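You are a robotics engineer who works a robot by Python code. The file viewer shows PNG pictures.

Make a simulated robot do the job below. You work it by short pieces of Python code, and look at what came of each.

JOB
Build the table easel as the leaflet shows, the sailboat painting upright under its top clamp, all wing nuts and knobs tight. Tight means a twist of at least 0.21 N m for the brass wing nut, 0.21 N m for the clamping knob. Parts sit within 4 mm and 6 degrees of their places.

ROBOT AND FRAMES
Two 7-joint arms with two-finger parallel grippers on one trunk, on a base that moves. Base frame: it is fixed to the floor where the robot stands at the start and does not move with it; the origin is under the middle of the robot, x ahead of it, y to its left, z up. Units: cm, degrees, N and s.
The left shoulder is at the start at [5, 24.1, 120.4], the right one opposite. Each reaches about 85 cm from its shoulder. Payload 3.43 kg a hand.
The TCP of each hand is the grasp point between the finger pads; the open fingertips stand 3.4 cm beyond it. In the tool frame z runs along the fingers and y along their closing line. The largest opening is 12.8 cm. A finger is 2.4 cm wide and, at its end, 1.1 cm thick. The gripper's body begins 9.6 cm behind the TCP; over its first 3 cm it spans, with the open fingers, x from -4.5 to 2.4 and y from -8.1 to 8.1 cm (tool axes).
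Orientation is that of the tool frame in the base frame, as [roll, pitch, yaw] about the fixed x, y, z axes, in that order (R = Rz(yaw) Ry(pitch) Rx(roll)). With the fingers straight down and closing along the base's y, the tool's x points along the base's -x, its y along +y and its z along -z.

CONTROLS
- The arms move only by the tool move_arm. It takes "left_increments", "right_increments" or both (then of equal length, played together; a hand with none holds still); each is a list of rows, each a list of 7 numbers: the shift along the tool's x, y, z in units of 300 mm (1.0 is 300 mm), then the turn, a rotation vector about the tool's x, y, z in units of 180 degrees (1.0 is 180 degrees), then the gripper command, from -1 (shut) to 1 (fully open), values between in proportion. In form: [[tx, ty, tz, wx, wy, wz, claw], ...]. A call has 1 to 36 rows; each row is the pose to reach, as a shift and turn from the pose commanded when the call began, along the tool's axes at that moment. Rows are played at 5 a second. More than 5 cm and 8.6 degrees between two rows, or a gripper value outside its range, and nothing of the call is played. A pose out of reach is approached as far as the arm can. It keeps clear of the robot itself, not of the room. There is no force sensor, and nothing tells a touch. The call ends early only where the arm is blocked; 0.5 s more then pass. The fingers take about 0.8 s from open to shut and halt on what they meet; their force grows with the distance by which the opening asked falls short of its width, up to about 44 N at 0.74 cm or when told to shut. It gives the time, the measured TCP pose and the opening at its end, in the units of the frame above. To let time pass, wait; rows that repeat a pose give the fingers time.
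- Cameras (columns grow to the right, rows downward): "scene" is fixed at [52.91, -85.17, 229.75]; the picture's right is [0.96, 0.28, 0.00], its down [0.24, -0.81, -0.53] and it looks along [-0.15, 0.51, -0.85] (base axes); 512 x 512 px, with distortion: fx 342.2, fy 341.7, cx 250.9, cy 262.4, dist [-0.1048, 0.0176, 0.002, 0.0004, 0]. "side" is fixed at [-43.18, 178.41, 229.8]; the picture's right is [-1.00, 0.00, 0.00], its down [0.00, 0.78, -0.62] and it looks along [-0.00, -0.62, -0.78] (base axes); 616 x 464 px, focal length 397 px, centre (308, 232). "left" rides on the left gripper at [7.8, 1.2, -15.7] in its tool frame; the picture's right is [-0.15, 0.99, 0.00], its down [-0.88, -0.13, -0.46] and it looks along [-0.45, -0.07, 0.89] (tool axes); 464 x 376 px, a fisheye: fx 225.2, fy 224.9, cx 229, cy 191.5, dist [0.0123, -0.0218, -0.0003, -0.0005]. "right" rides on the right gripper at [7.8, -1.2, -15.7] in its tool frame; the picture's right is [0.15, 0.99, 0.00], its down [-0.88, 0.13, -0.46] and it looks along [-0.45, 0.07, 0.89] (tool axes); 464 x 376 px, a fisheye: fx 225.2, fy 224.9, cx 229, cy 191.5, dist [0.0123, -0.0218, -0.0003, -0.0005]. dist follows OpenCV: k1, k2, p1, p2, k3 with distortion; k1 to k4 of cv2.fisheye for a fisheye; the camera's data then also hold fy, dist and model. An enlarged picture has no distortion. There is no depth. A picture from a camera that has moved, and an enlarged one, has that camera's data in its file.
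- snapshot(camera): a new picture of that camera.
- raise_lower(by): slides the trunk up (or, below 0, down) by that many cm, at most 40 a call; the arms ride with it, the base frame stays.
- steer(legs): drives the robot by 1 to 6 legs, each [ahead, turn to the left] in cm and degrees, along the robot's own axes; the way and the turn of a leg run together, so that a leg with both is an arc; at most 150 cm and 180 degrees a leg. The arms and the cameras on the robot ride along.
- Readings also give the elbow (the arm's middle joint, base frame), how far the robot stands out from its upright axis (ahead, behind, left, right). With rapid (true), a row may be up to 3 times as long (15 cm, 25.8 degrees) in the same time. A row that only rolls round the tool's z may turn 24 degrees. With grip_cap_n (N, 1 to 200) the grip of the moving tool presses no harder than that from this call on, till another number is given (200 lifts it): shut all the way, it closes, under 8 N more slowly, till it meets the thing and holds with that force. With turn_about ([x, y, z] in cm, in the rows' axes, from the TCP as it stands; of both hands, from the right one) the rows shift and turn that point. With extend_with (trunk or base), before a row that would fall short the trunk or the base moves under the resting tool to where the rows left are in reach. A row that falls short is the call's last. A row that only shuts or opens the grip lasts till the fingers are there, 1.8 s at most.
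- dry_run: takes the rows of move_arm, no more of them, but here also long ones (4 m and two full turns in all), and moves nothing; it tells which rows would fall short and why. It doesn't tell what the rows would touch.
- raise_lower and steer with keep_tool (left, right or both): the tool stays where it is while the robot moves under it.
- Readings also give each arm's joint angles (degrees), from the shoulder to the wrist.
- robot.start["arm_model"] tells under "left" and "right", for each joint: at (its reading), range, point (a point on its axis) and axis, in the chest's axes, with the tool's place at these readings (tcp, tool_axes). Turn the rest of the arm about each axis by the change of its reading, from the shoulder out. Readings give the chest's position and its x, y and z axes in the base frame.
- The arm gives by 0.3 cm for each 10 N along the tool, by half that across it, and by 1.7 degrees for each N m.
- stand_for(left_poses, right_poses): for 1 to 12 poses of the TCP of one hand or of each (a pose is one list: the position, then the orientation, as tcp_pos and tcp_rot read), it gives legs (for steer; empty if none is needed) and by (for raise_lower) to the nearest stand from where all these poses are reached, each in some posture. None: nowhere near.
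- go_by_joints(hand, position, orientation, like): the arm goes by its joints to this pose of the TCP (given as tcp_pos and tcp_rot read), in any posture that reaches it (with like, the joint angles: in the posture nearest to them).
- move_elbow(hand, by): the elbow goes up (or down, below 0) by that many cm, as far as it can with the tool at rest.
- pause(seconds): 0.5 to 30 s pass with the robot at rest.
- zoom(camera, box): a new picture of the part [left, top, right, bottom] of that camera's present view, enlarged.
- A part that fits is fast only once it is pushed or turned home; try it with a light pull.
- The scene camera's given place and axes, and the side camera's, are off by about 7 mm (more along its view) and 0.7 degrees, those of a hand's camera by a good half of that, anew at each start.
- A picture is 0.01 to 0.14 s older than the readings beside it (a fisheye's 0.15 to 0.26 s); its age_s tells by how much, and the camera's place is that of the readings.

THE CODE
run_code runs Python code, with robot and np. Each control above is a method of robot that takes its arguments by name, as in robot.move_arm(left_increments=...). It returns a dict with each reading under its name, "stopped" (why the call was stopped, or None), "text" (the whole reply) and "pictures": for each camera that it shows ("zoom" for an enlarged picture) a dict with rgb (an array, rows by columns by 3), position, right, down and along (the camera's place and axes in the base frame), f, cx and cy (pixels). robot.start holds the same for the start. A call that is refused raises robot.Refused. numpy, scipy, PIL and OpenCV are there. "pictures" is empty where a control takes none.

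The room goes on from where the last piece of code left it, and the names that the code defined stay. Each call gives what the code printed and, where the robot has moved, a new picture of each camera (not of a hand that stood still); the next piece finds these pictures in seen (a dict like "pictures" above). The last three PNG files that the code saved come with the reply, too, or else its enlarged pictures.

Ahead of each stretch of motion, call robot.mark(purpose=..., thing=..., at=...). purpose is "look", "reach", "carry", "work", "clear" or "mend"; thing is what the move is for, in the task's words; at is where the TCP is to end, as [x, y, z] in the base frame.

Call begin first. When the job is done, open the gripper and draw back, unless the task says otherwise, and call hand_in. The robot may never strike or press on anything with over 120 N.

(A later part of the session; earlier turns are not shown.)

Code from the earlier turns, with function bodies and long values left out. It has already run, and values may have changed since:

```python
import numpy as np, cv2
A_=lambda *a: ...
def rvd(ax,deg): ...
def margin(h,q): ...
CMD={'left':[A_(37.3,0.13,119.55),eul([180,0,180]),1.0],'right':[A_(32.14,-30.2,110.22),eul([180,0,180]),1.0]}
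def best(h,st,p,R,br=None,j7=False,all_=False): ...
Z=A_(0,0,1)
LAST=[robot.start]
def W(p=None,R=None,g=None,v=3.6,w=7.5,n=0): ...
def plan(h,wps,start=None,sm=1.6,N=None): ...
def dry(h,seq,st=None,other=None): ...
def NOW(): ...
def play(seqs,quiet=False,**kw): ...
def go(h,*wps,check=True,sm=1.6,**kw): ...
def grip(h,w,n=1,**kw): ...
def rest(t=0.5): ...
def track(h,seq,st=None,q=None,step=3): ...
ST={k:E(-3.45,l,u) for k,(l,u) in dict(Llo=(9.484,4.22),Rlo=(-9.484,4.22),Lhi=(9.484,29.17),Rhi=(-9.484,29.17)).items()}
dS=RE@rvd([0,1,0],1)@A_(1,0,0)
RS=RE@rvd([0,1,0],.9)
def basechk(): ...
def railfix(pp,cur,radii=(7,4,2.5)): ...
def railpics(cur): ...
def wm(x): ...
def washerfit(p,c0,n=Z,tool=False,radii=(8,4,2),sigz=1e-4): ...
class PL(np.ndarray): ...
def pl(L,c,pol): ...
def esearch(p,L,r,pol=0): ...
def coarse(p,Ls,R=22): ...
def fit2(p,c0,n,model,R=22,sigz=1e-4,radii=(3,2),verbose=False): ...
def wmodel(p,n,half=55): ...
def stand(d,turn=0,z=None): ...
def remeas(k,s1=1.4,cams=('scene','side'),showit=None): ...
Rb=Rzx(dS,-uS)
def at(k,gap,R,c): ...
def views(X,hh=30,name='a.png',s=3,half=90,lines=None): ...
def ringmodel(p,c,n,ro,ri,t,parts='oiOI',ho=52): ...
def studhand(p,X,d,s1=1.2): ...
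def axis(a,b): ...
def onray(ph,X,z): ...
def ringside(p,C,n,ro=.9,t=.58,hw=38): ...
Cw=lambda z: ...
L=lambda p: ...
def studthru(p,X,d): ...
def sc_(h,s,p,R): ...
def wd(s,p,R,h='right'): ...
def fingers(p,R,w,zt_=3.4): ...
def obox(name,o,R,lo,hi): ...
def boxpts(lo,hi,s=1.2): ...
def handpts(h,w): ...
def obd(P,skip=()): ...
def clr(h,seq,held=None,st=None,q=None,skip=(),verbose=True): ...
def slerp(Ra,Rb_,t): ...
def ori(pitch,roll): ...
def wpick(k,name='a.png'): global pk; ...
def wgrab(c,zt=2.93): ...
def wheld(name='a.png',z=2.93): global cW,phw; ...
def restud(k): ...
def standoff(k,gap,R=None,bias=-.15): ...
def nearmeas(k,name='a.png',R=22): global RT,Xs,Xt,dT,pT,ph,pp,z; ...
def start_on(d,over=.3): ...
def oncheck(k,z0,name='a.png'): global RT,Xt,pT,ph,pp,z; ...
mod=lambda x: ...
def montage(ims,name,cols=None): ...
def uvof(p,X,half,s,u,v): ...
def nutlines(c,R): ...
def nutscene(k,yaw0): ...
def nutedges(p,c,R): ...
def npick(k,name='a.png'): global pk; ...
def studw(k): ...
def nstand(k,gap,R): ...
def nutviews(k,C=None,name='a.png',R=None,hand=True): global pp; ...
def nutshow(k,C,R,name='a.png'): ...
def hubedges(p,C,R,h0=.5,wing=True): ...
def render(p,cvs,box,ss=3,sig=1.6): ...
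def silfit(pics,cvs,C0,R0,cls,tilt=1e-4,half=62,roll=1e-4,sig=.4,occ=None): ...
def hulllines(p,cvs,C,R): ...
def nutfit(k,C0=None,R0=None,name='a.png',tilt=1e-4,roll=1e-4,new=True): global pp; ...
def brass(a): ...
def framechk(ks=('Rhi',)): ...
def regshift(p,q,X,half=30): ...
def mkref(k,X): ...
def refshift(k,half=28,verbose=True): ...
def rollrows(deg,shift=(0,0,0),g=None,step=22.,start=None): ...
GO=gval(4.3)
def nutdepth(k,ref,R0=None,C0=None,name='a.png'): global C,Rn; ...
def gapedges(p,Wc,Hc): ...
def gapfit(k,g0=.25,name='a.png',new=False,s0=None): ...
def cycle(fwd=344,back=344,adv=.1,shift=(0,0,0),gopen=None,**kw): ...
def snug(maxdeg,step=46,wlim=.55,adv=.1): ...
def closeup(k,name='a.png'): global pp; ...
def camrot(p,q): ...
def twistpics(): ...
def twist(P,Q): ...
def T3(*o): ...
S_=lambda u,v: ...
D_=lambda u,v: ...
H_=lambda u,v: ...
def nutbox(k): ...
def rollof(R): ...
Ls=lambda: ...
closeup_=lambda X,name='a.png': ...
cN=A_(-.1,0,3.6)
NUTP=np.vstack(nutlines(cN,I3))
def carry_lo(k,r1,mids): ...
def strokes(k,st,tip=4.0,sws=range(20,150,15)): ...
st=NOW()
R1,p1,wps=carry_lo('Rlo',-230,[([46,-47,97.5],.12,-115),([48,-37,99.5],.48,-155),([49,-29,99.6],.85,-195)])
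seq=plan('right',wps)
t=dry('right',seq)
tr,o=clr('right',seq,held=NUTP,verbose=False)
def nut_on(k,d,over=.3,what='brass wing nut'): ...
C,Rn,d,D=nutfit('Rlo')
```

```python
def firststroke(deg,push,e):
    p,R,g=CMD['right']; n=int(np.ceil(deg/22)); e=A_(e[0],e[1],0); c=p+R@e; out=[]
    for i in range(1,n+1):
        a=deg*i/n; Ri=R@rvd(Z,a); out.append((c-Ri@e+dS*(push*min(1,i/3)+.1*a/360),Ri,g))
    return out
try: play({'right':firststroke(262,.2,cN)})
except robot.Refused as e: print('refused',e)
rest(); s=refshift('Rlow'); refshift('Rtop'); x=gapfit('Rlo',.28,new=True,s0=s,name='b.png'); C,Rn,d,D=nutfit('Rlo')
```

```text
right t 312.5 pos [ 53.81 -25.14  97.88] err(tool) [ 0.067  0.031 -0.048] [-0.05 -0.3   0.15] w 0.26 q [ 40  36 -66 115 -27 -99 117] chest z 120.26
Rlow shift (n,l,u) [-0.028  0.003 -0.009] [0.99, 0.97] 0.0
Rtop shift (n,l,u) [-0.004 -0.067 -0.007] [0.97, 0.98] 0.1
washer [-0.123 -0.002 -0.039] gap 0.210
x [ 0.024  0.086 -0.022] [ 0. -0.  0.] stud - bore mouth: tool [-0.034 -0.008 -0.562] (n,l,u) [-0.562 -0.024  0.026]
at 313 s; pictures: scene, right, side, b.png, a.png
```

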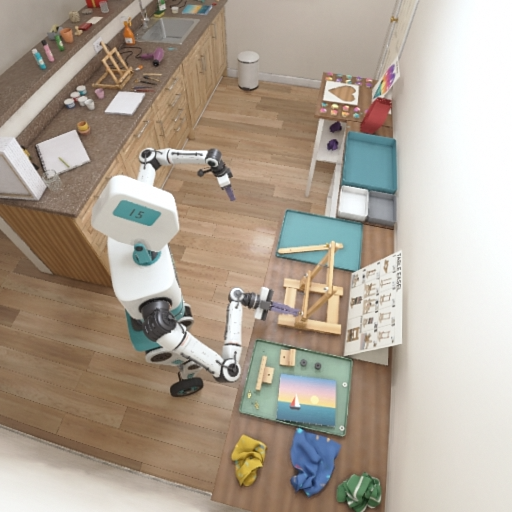

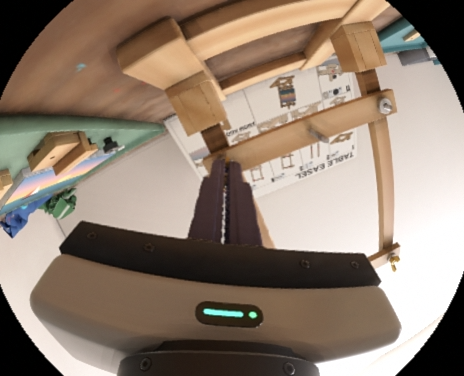

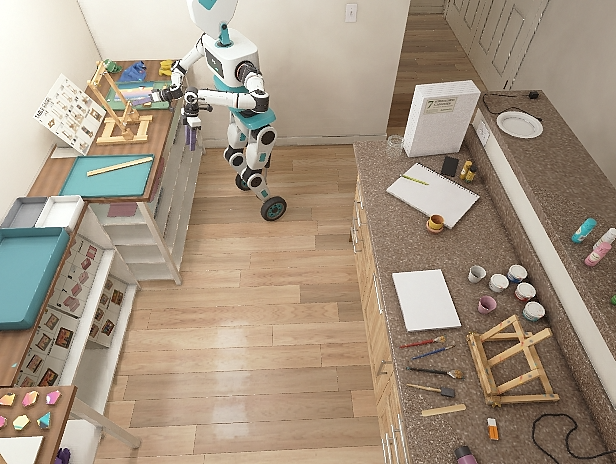

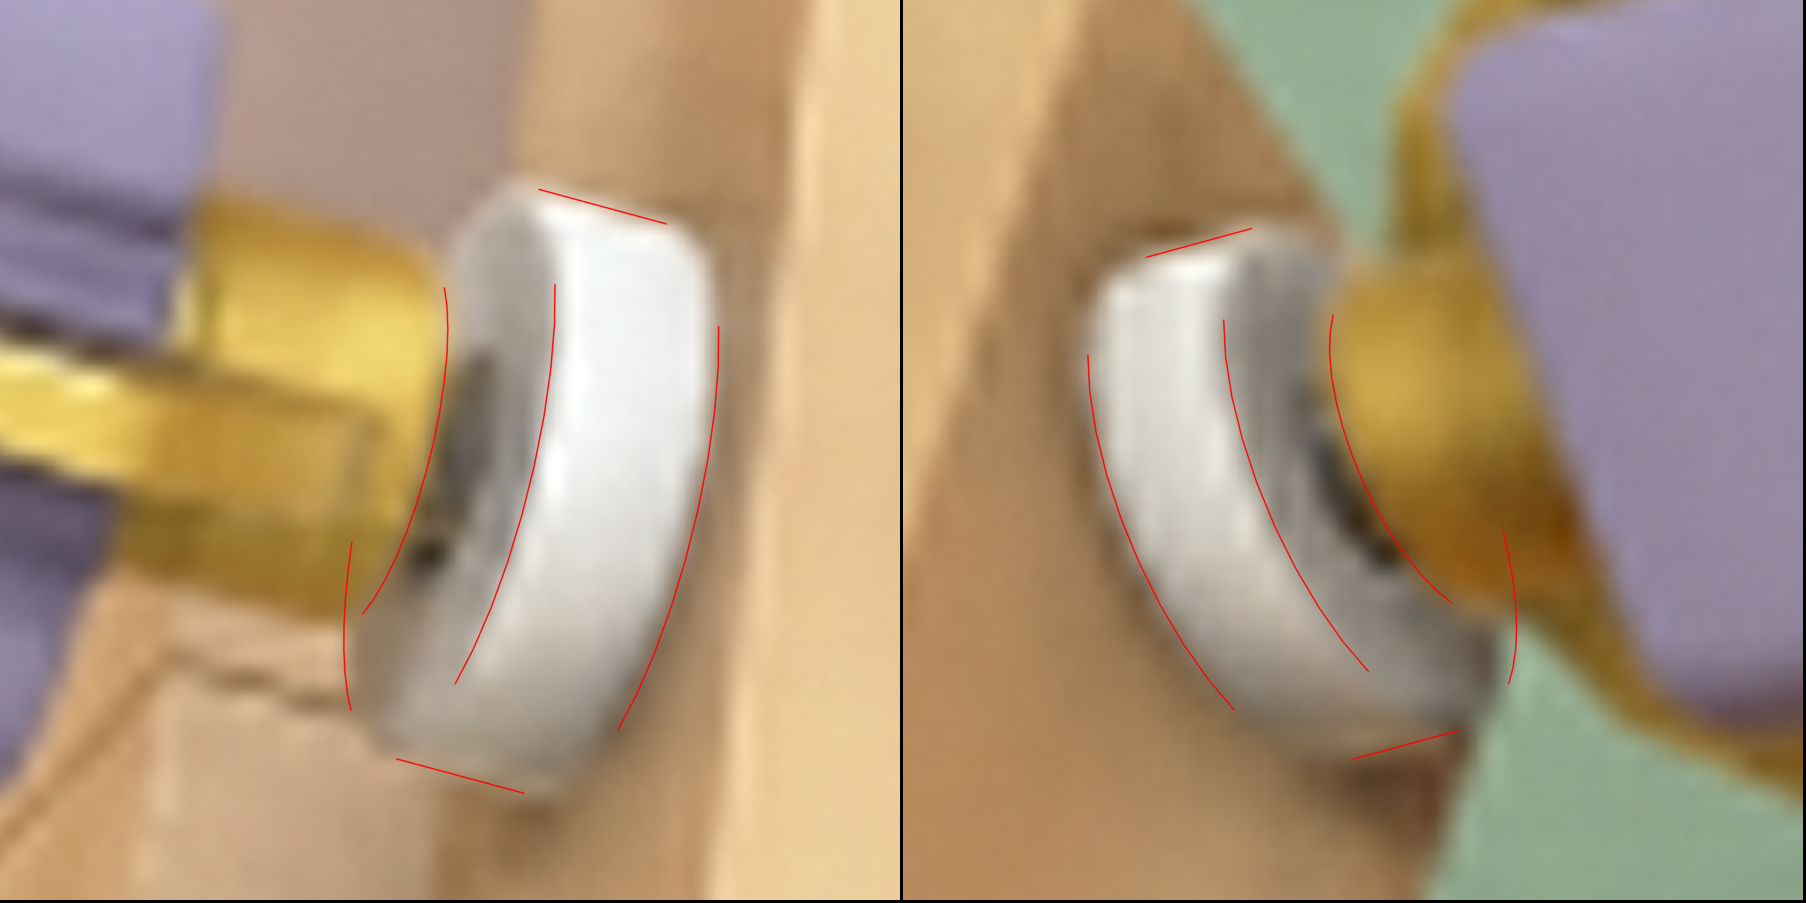

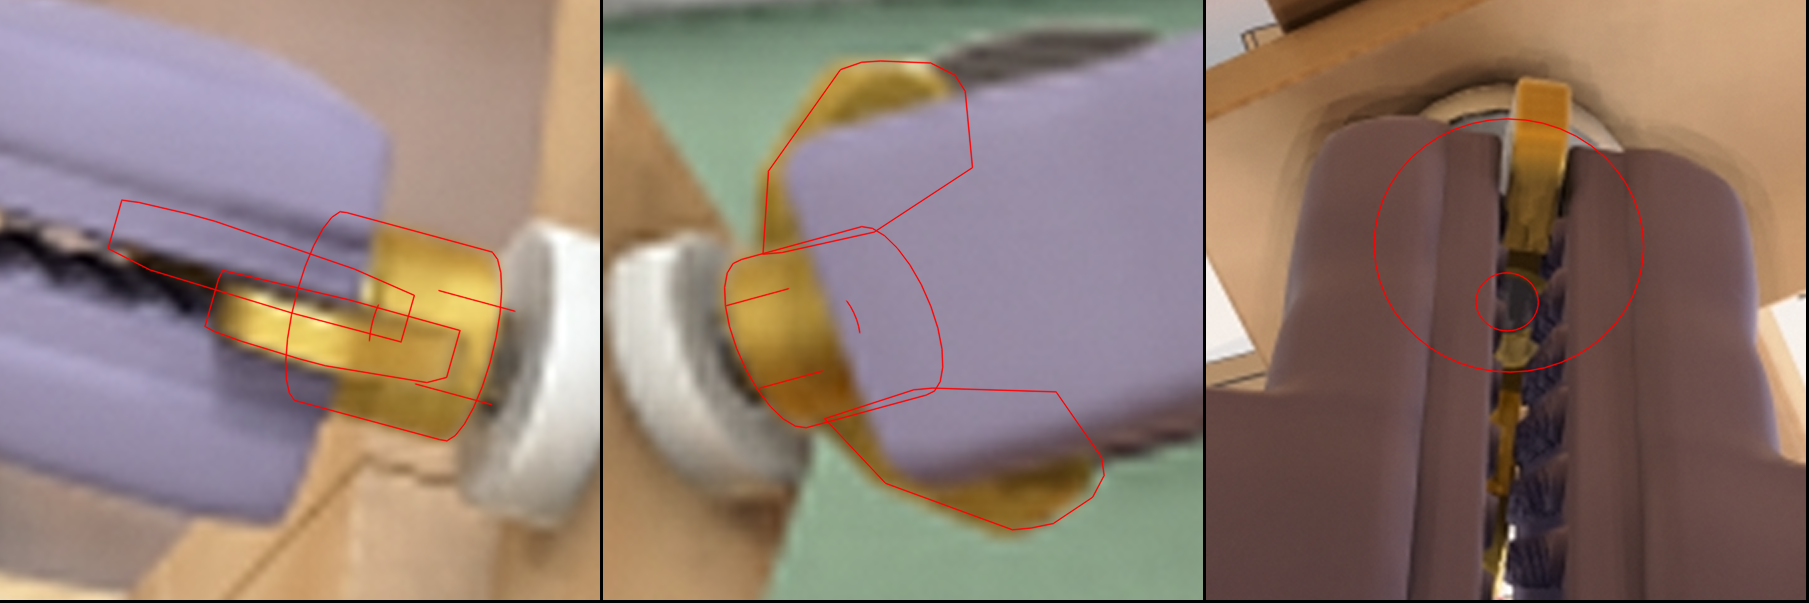

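```python
play({'right':firststroke(55,.13,cN)})
rest(); s=refshift('Rlow'); refshift('Rtop'); x=gapfit('Rlo',.15,new=True,s0=s+[-.12,0,0],name='b.png'); C,Rn,d,D=nutfit('Rlo')
```

```text
right t 314.0 pos [ 54.09 -25.12  98.05] err(tool) [0.005 0.109 0.042] [-0.   -0.33 -0.21] w 0.26 q [ 25  27 -47 115 -38 -90 157] chest z 120.16
Rlow shift (n,l,u) [ 0.069 -0.017  0.031] [0.98, 0.96] 0.2
Rtop shift (n,l,u) [ 0.13  -0.005  0.023] [0.99, 0.98] 0.0
washer [ 0.018  0.012 -0.036] gap 0.214
x [ 0.086 -0.022 -0.099] [ 0.  0. -0.] stud - bore mouth: tool [ 0.002 -0.002 -0.67 ] (n,l,u) [-0.67   0.002 -0.001]
at 315 s; pictures: scene, right, side, b.png, a.png
```

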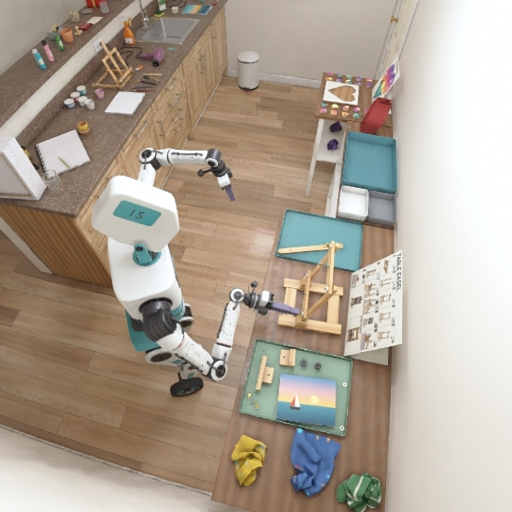

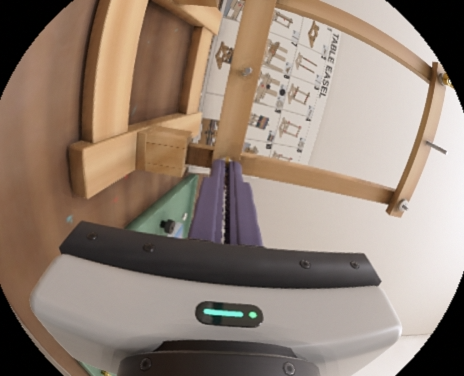

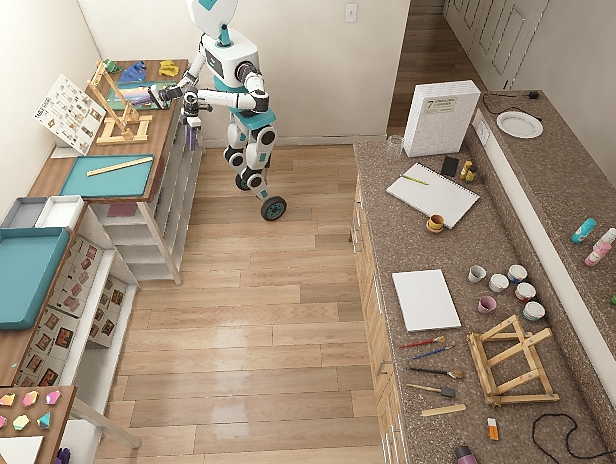

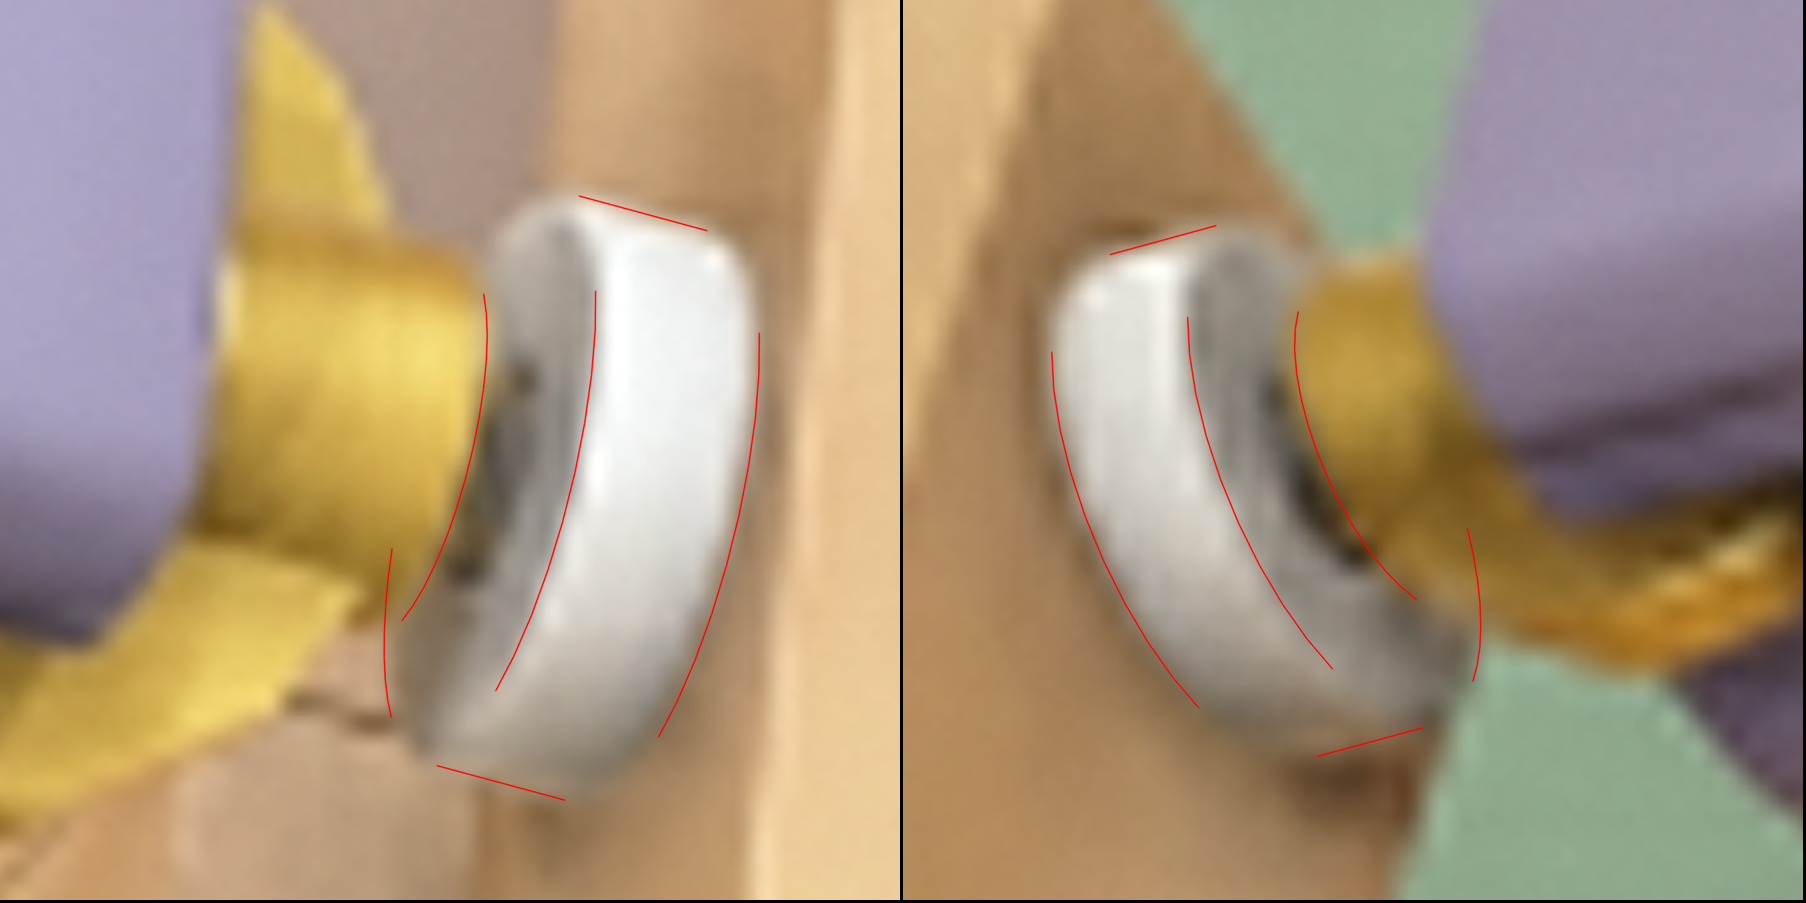

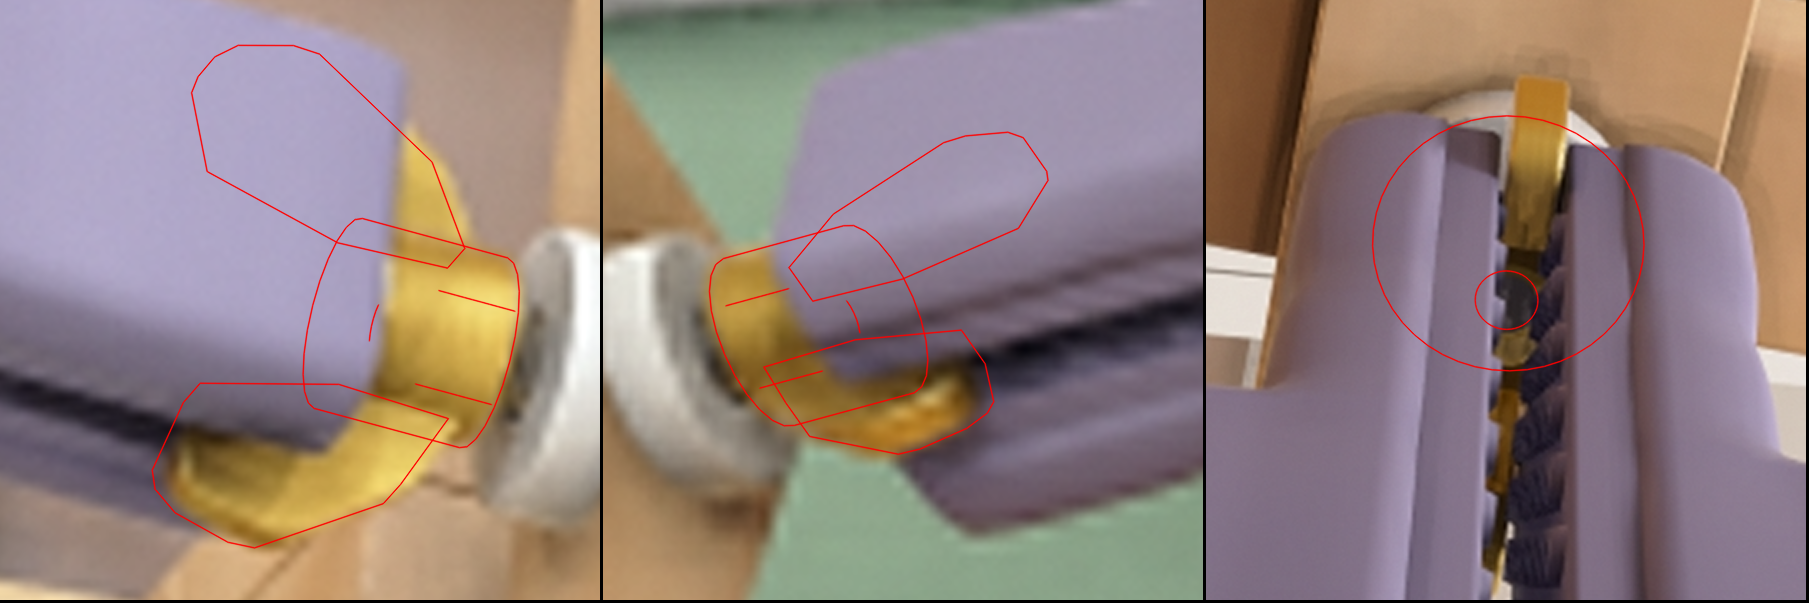

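```python
def regrip(back=360,shift=(0,0,0),gopen=None,**kw):
    p,R,_=CMD['right']; go_=GO if gopen is None else gopen
    b=rollrows(-back,shift,start=(p,R,go_),step=23); p2,R2,_=b[-1]
    r=play({'right':[(p,R,go_)]+b+[(p2,R2,-1.)]},**kw); return r['right_gripper_width']
def turn(deg=360,adv=.25):
    r=play({'right':rollrows(deg,dS*adv,step=23)}); return r['right_gripper_width']
pT,RT=CMD['right'][:2]
w_=regrip(shift=RT@A_(-.1,0,0)-dS*.2); rest(); s=refshift('Rlow'); closeup('Rlo','c.png')
if w_<.5:
    w_=turn(); rest(); s=refshift('Rlow'); refshift('Rtop'); x=gapfit('Rlo',.12,new=True,s0=s+[-.1,0,0],name='b.png'); closeup('Rlo')
```

```text
right t 321.5 pos [ 53.8  -25.08  98.  ] err(tool) [ 0.176 -0.    -0.024] [-0.02  0.06  0.11] w 0.23 q [ 100   24 -137  115   19 -103 -133] chest z 120.45
Rlow shift (n,l,u) [ 0.073 -0.016  0.053] [0.99, 0.96] 0.3
right t 326.1 pos [ 54.12 -25.11  98.07] err(tool) [0.111 0.136 0.018] [0.08 0.03 0.02] w 0.25 q [ 21  25 -43 115 -40 -87 155] chest z 120.25
Rlow shift (n,l,u) [ 0.271 -0.076  0.149] [0.99, 0.92] 0.5
Rtop shift (n,l,u) [0.194 0.052 0.135] [0.99, 0.97] 0.1
washer [-0.011 -0.016 -0.061] gap 0.111
at 327 s; pictures: scene, side, c.png, b.png, a.png
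```

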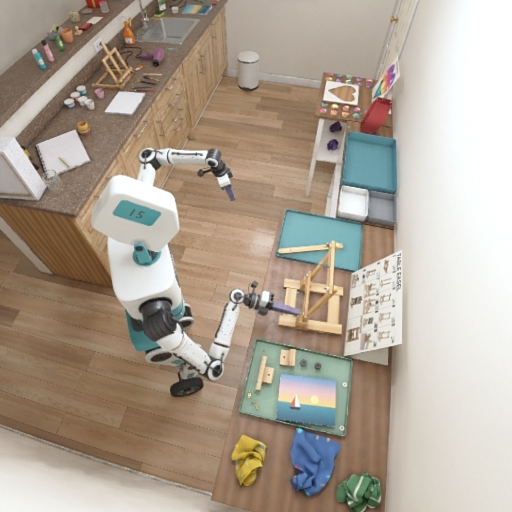

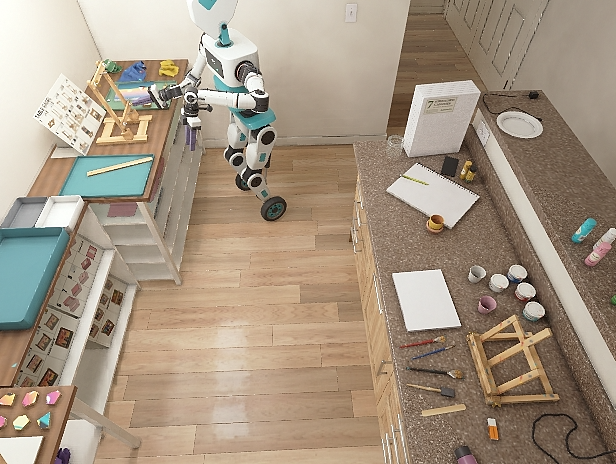

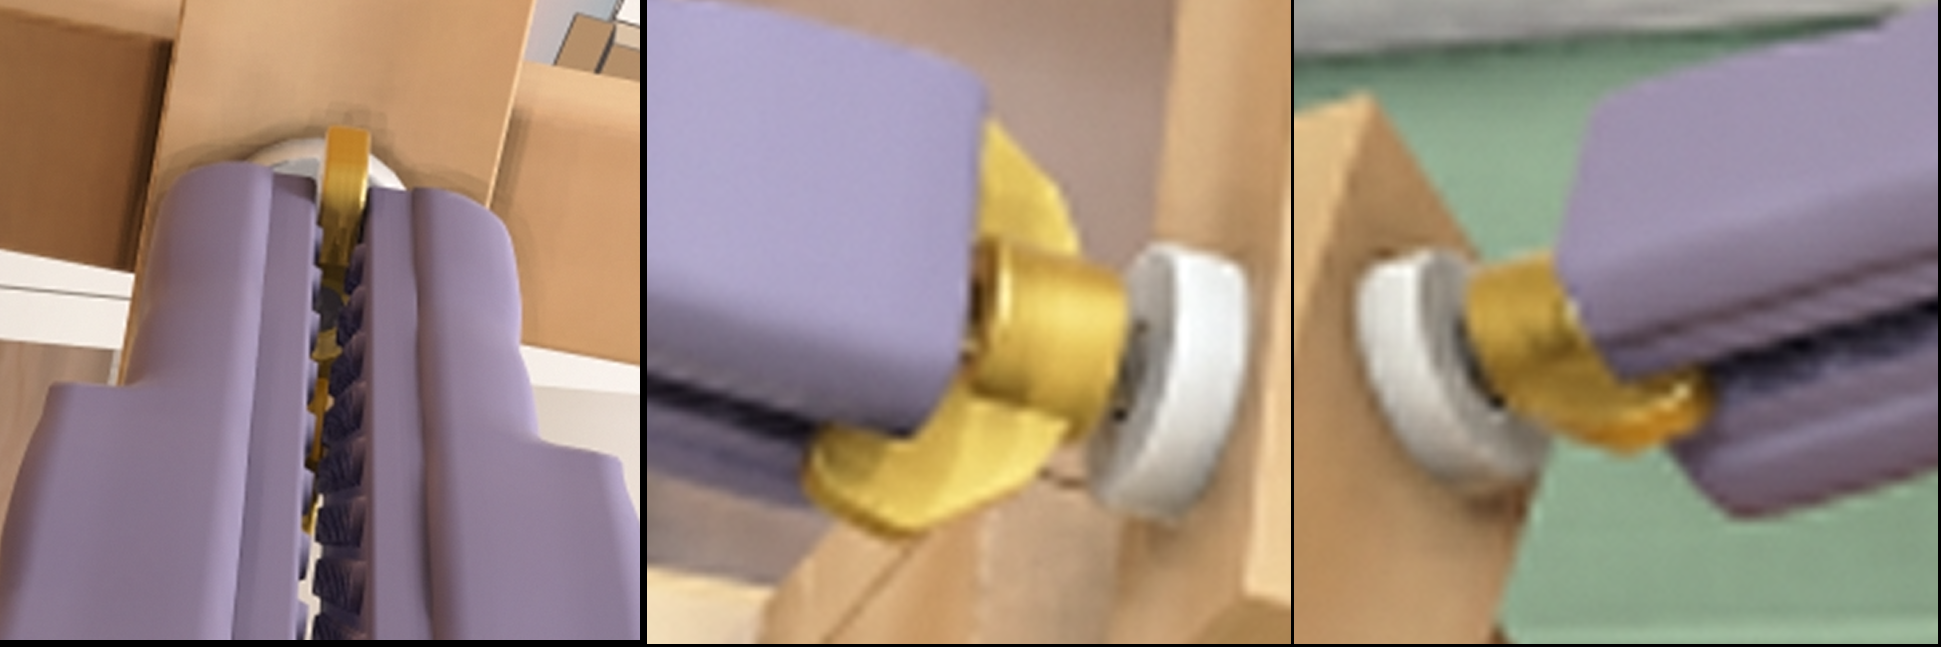

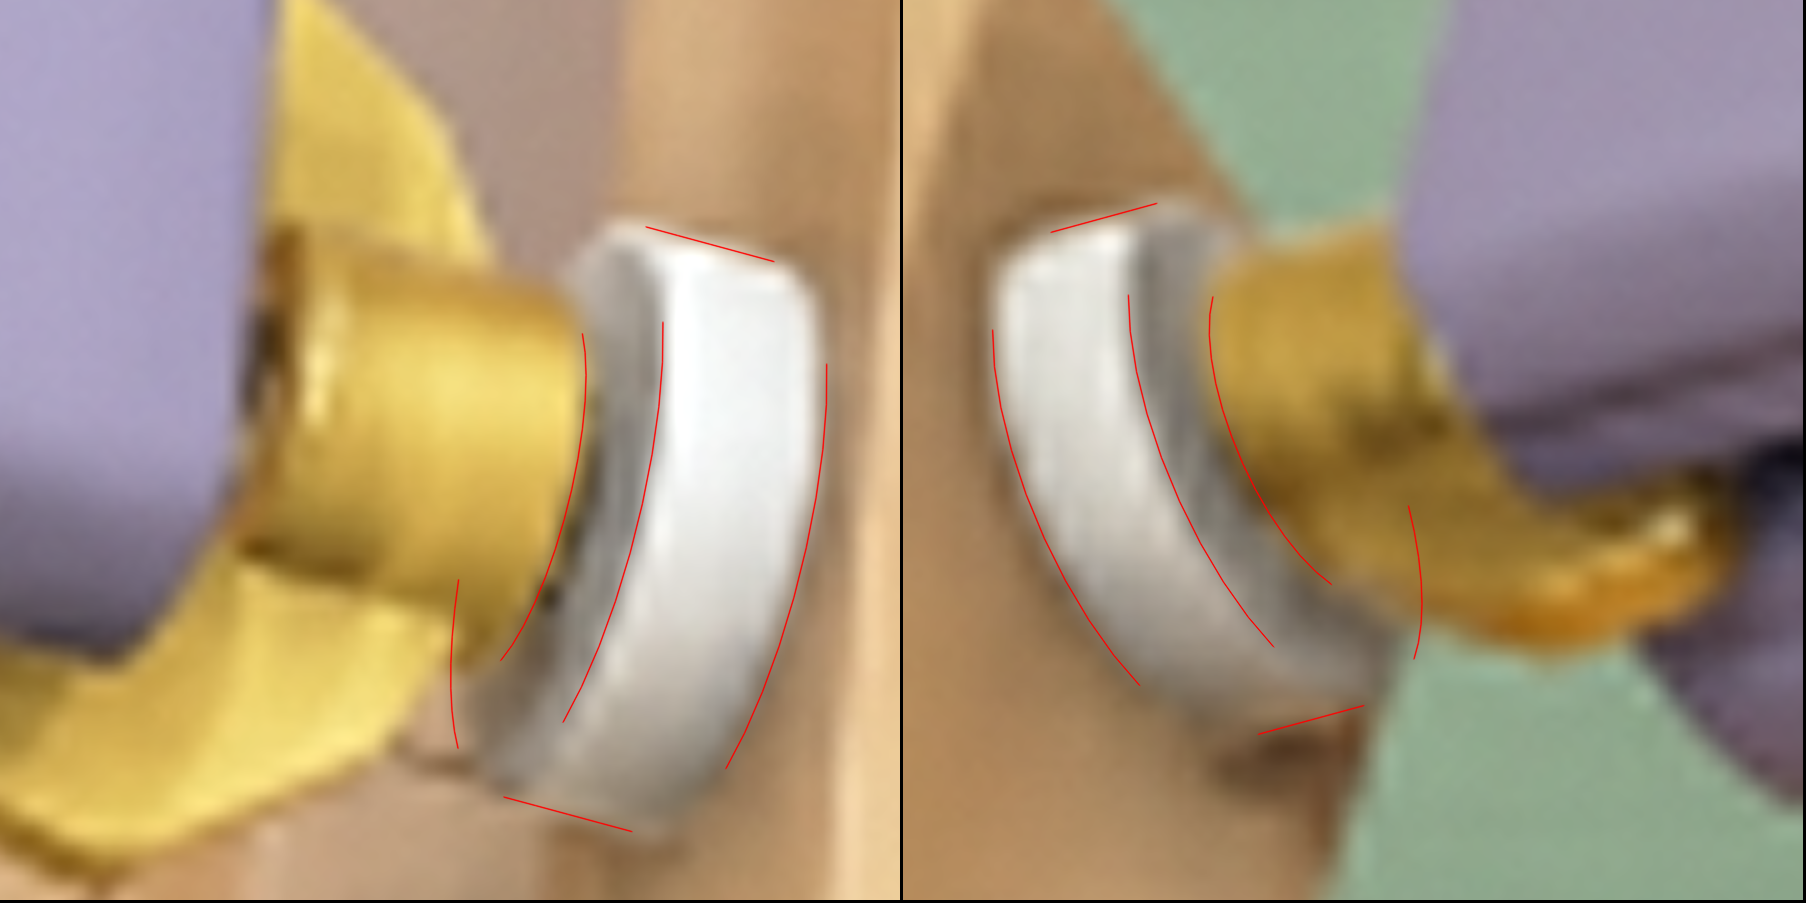

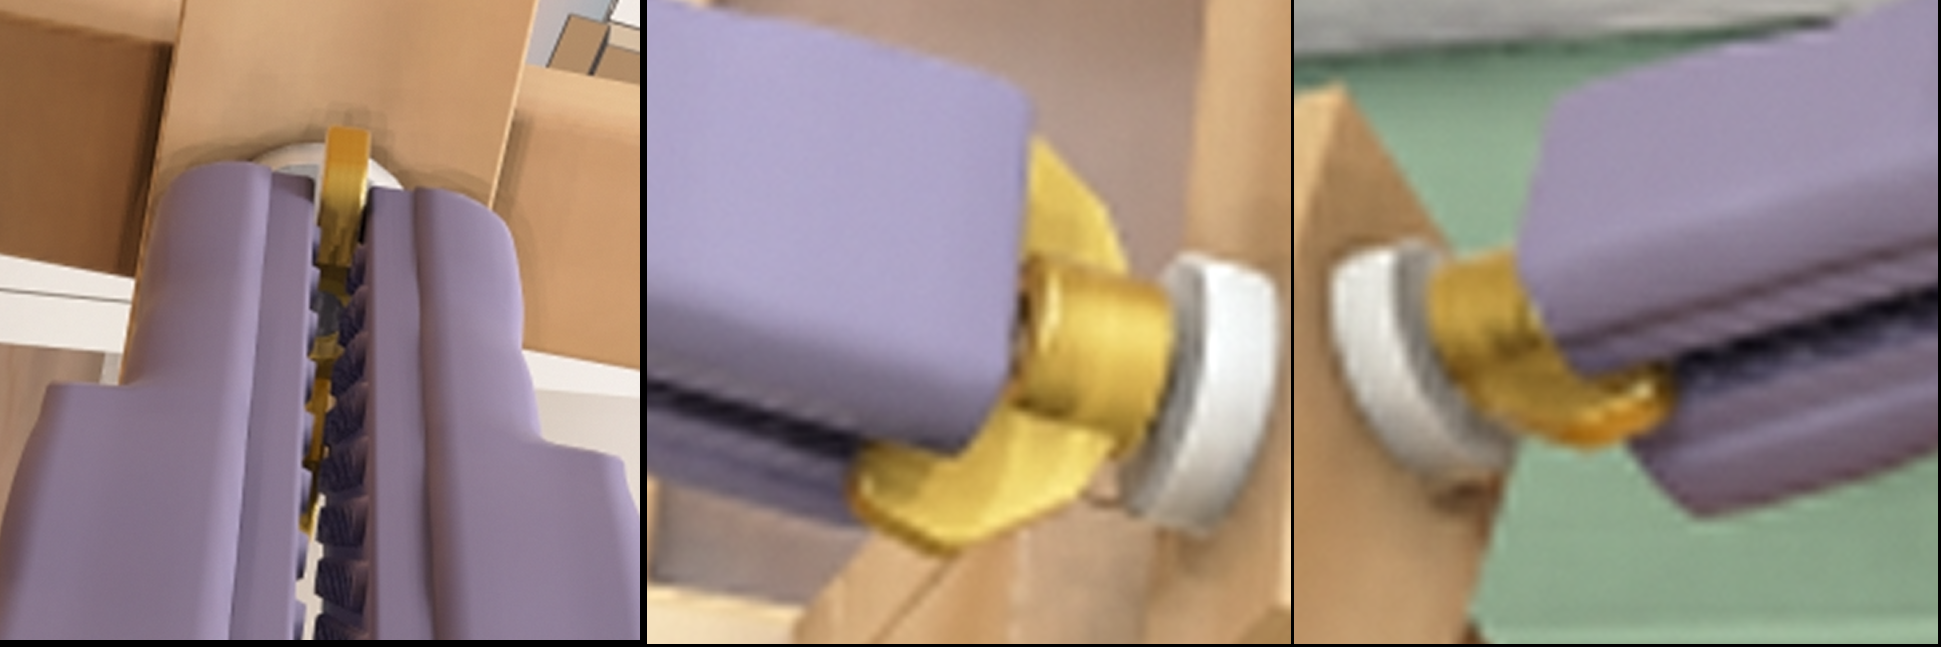

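```python
for i in range(2):
    w_=regrip(shift=RS@A_(.03,.03,-.05) if i==0 else dS*.03)
    if w_>.5: break
    w_=turn(adv=.05); rest(); s=refshift('Rlow')
    if w_>.5: break
refshift('Rtop'); x=gapfit('Rlo',-.05,new=True,s0=s+[-.05,0,0],name='b.png'); closeup('Rlo')
```

```text
right t 333.2 pos [ 54.03 -25.2   98.1 ] err(tool) [-0.004  0.187 -0.114] [ 0.1  -0.4  -0.09] w 0.25 q [ 100   25 -136  115   19 -102 -134] chest z 120.09
right t 336.8 pos [ 54.08 -25.08  97.88] err(tool) [ 0.121 -0.007 -0.056] [-0.41 -0.06  0.04] w 0.26 q [ 22  25 -43 115 -40 -87 155] chest z 120.33
Rlow shift (n,l,u) [ 0.234 -0.088  0.059] [0.99, 0.91] 0.5
right t 344.5 pos [ 54.34 -25.21  97.92] err(tool) [-0.036  0.079  0.146] [-0.01 -0.06  0.04] w 0.26 q [ 100   25 -137  115   19 -102 -134] chest z 120.38
right t 348.1 pos [ 54.31 -25.12  97.98] err(tool) [0.054 0.137 0.062] [-0.1  -0.24  0.18] w 0.26 q [ 22  25 -43 115 -40 -87 155] chest z 120.34
Rlow shift (n,l,u) [ 0.192 -0.087  0.043] [0.98, 0.93] 0.3
Rtop shift (n,l,u) [-0.154 -0.04   0.047] [0.98, 0.97] 0.2
washer [-0.064 -0.019 -0.045] gap -0.150
at 349 s; pictures: scene, side, b.png, a.png
```

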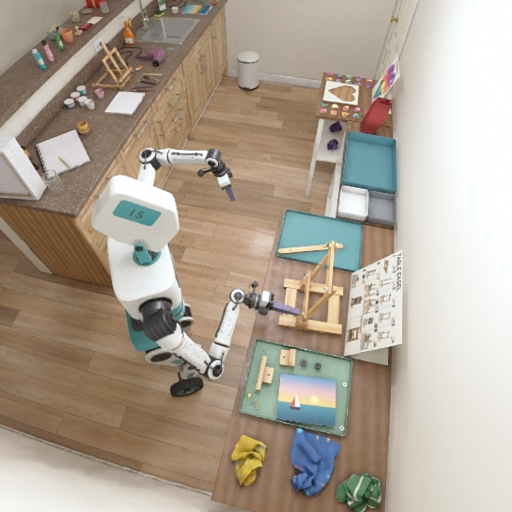

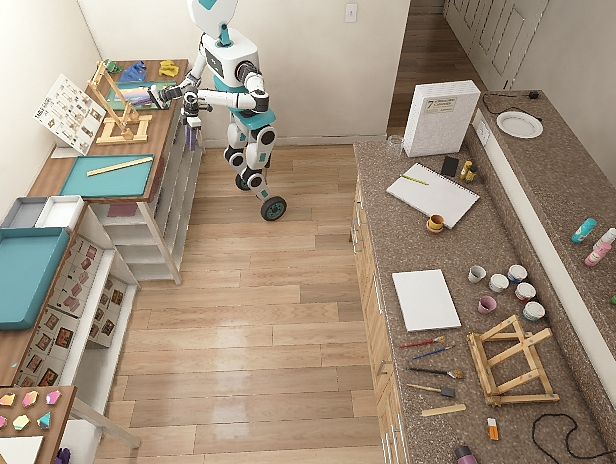

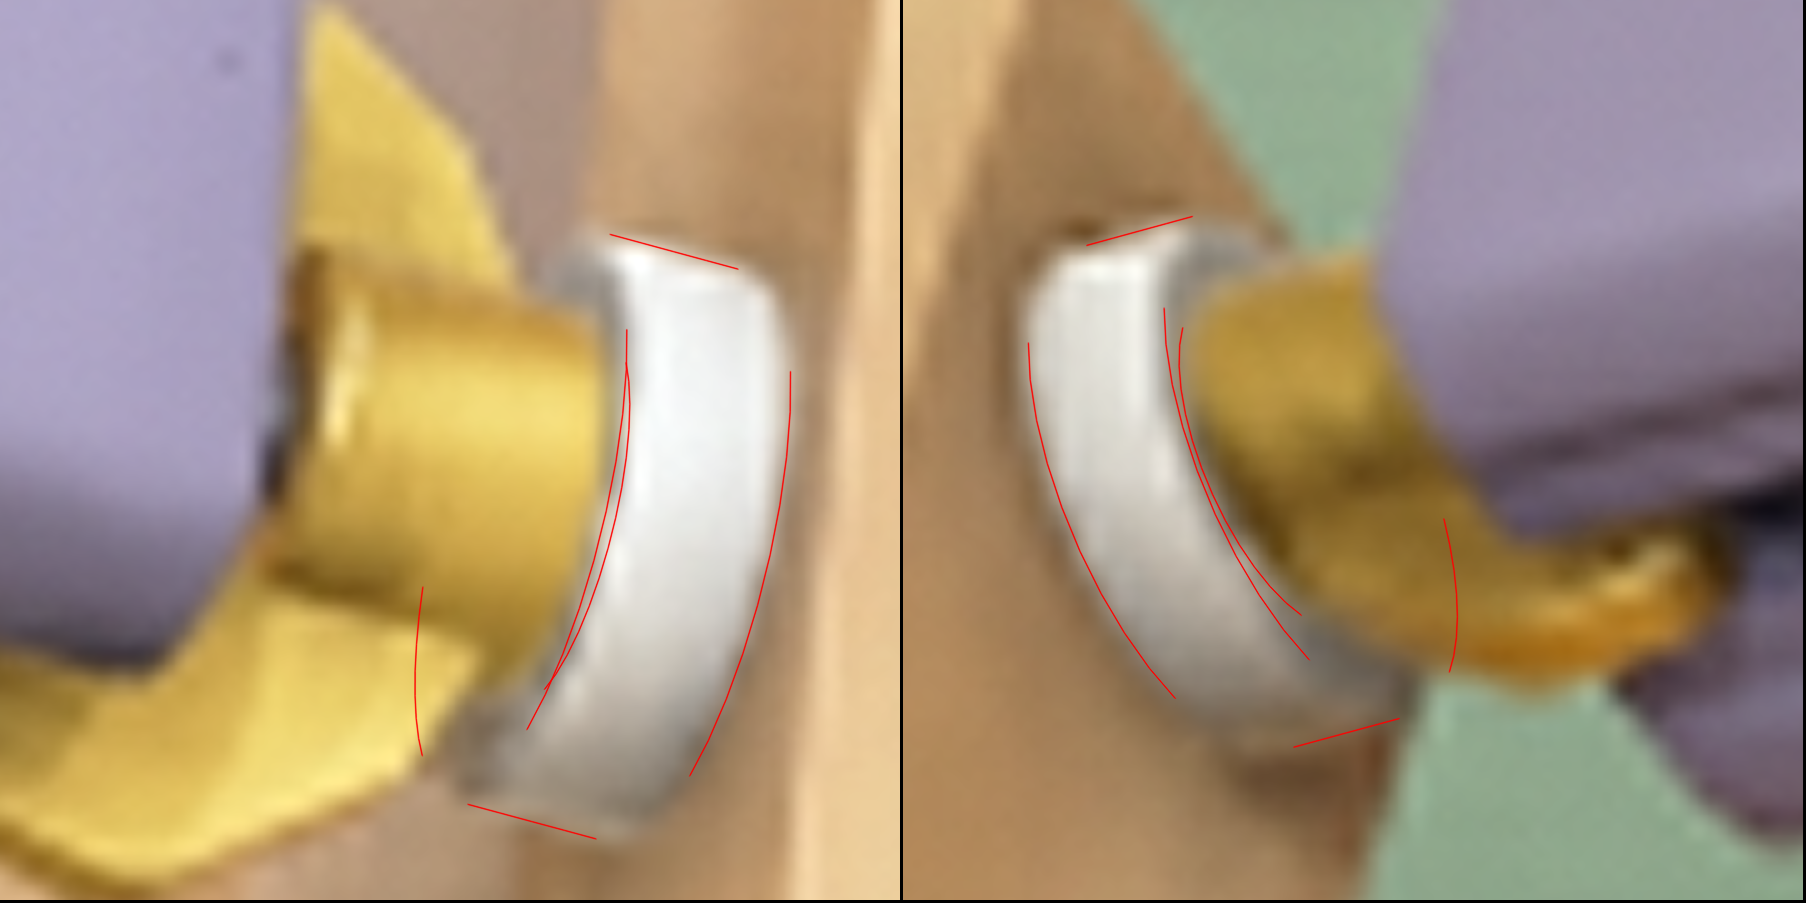

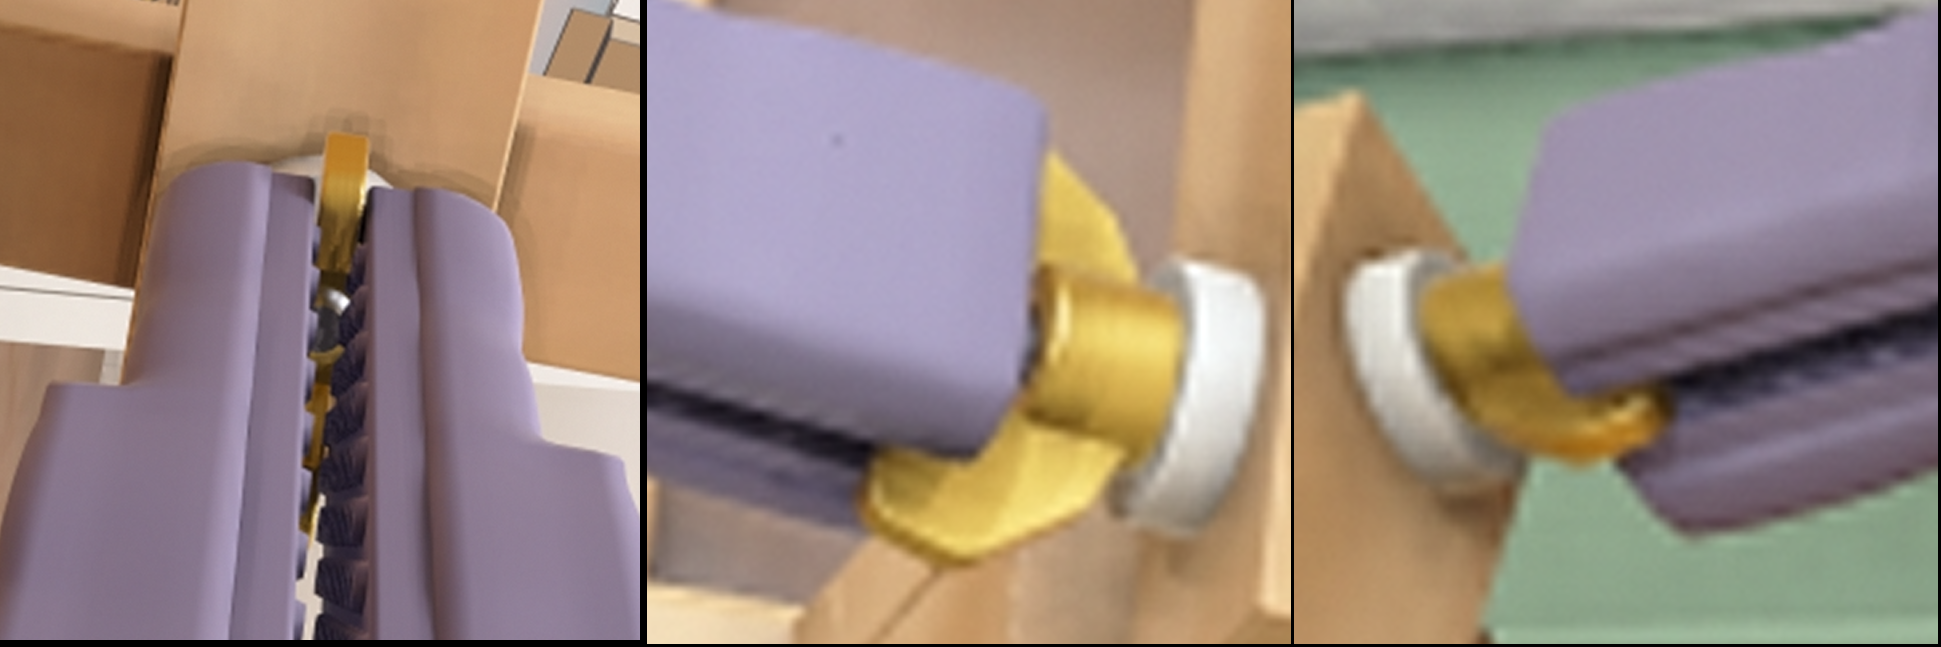

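```python
w_=regrip(shift=dS*.0)
ok=False
if w_<.5: ok,dn=snug(360,step=46,adv=.08); rest()
s=refshift('Rlow'); refshift('Rtop'); closeup('Rlo')
```

```text
right t 355.4 pos [ 54.32 -24.98  97.95] err(tool) [0.193 0.12  0.09 ] [-0.3  -0.4  -0.09] w 0.23 q [ 100   24 -137  115   20 -102 -134] chest z 119.95
46 w 0.23 roll err 0.23 q7 -100 t 356.4
92 w 0.36 roll err -0.61 q7 -65 t 357.6
138 w 0.83 roll err -0.44 q7 -28 t 358.8
Rlow shift (n,l,u) [ 0.195 -0.145  0.041] [0.98, 0.91] 0.3
Rtop shift (n,l,u) [-0.324 -0.166  0.075] [0.8, 0.97] 0.3
at 359 s; pictures: scene, right, side, a.png
```

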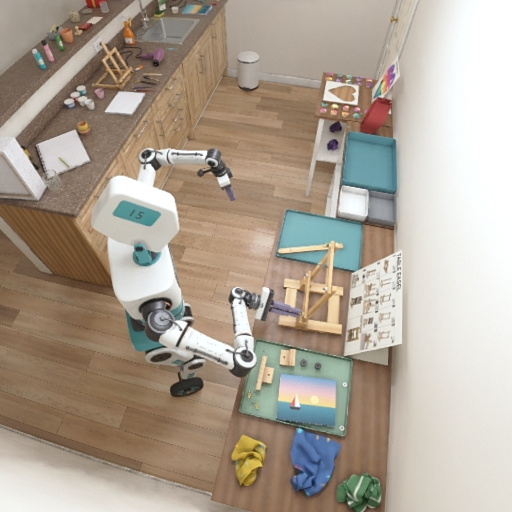

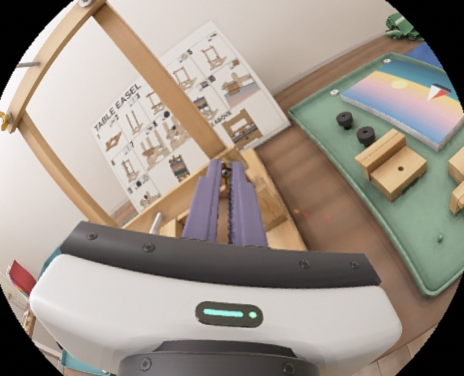

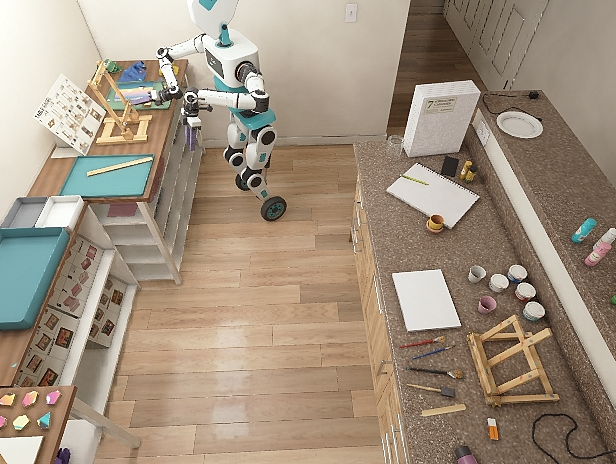

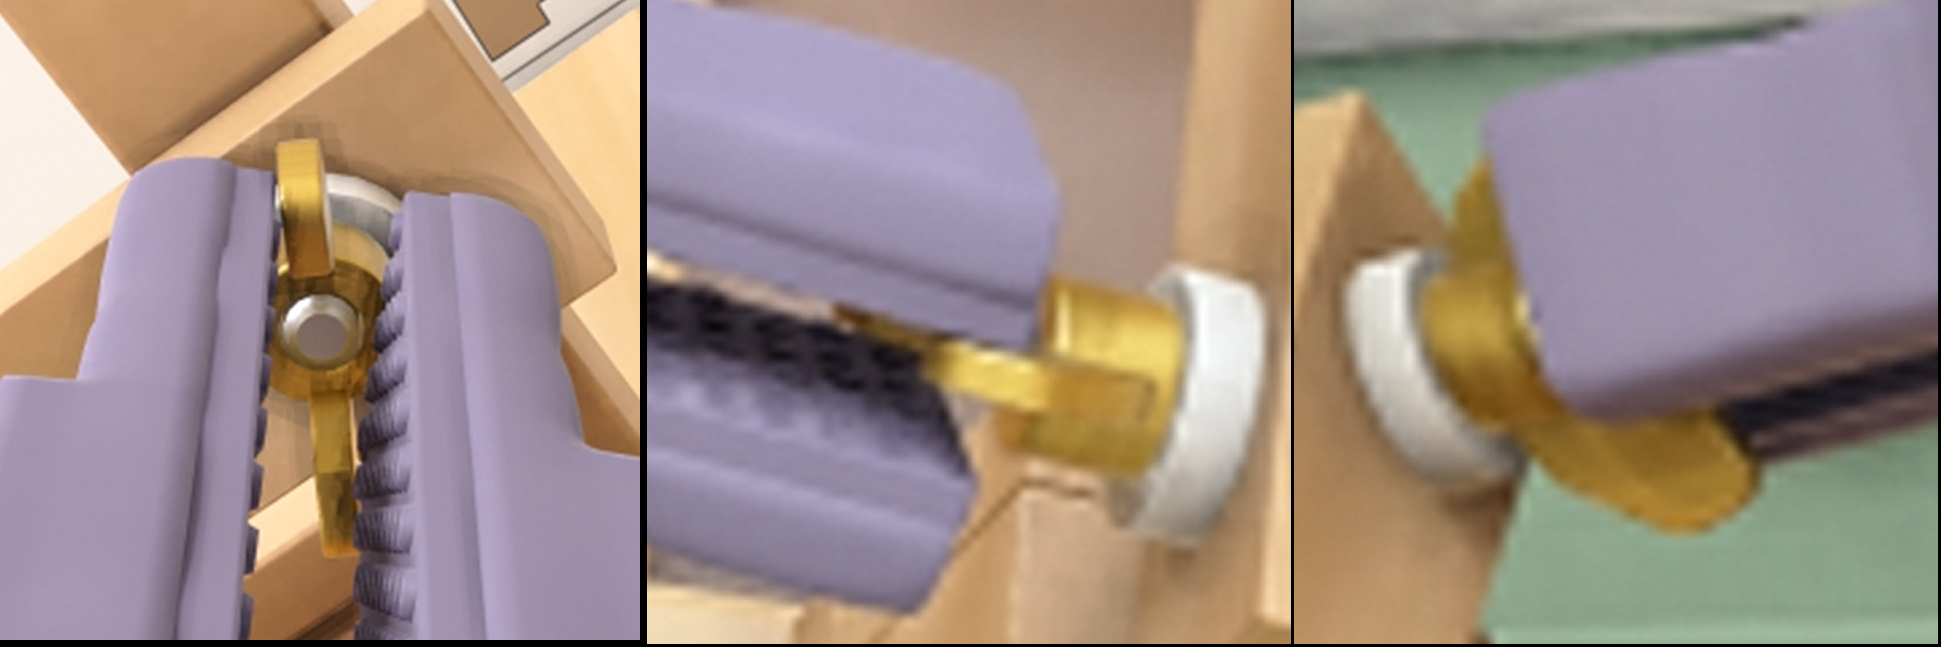

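```python
def letgo(what='brass wing nut',w=2.0):
    P1=twistpics(); q1=LAST[0]['right_joint angles']
    robot.mark(purpose='clear',thing=what,at=[float(v) for v in CMD['right'][0]-dS*4])
    grip('right',w); rest()
    return twist(P1,twistpics())
letgo(); refshift('Rlow'); refshift('Rtop'); refshift('Ltop'); print(basechk()); closeup('Rlo')
```

```text
right t 360.3 pos [ 54.19 -25.2   97.83] err(tool) [-0.023  0.034 -0.059] [-0.11  0.2   0.01] w 2.0 q [  68   40  -98  115   -8 -105  -28] chest z 120.08
turn (tool, deg) [-0.079 -0.87   0.64 ] 435 mad 0.27 -> N m 0.38
Rlow shift (n,l,u) [ 0.311 -0.097  0.083] [0.97, 0.91] 0.3
Rtop shift (n,l,u) [ 0.292 -0.026  0.07 ] [0.95, 0.99] 0.3
Ltop shift (n,l,u) [ 0.094 -0.023  0.026] [0.97, 0.98] 0.1
Traceback (most recent call last):
  File "code163", line 6, in <module>
    letgo(); refshift('Rlow'); refshift('Rtop'); refshift('Ltop'); print(basechk()); closeup('Rlo')
                                                                         ~~~~~~~^^
  File "code64", line 6, in basechk
    b=zoom('scene',[272,268,350,346]); a=REF['s']; out=[]
                                         ~~~^^^^^
KeyError: 's'
at 361 s; pictures: scene, right, side, 1192_zoom.png, 1193_zoom.png, 1194_zoom.png
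```

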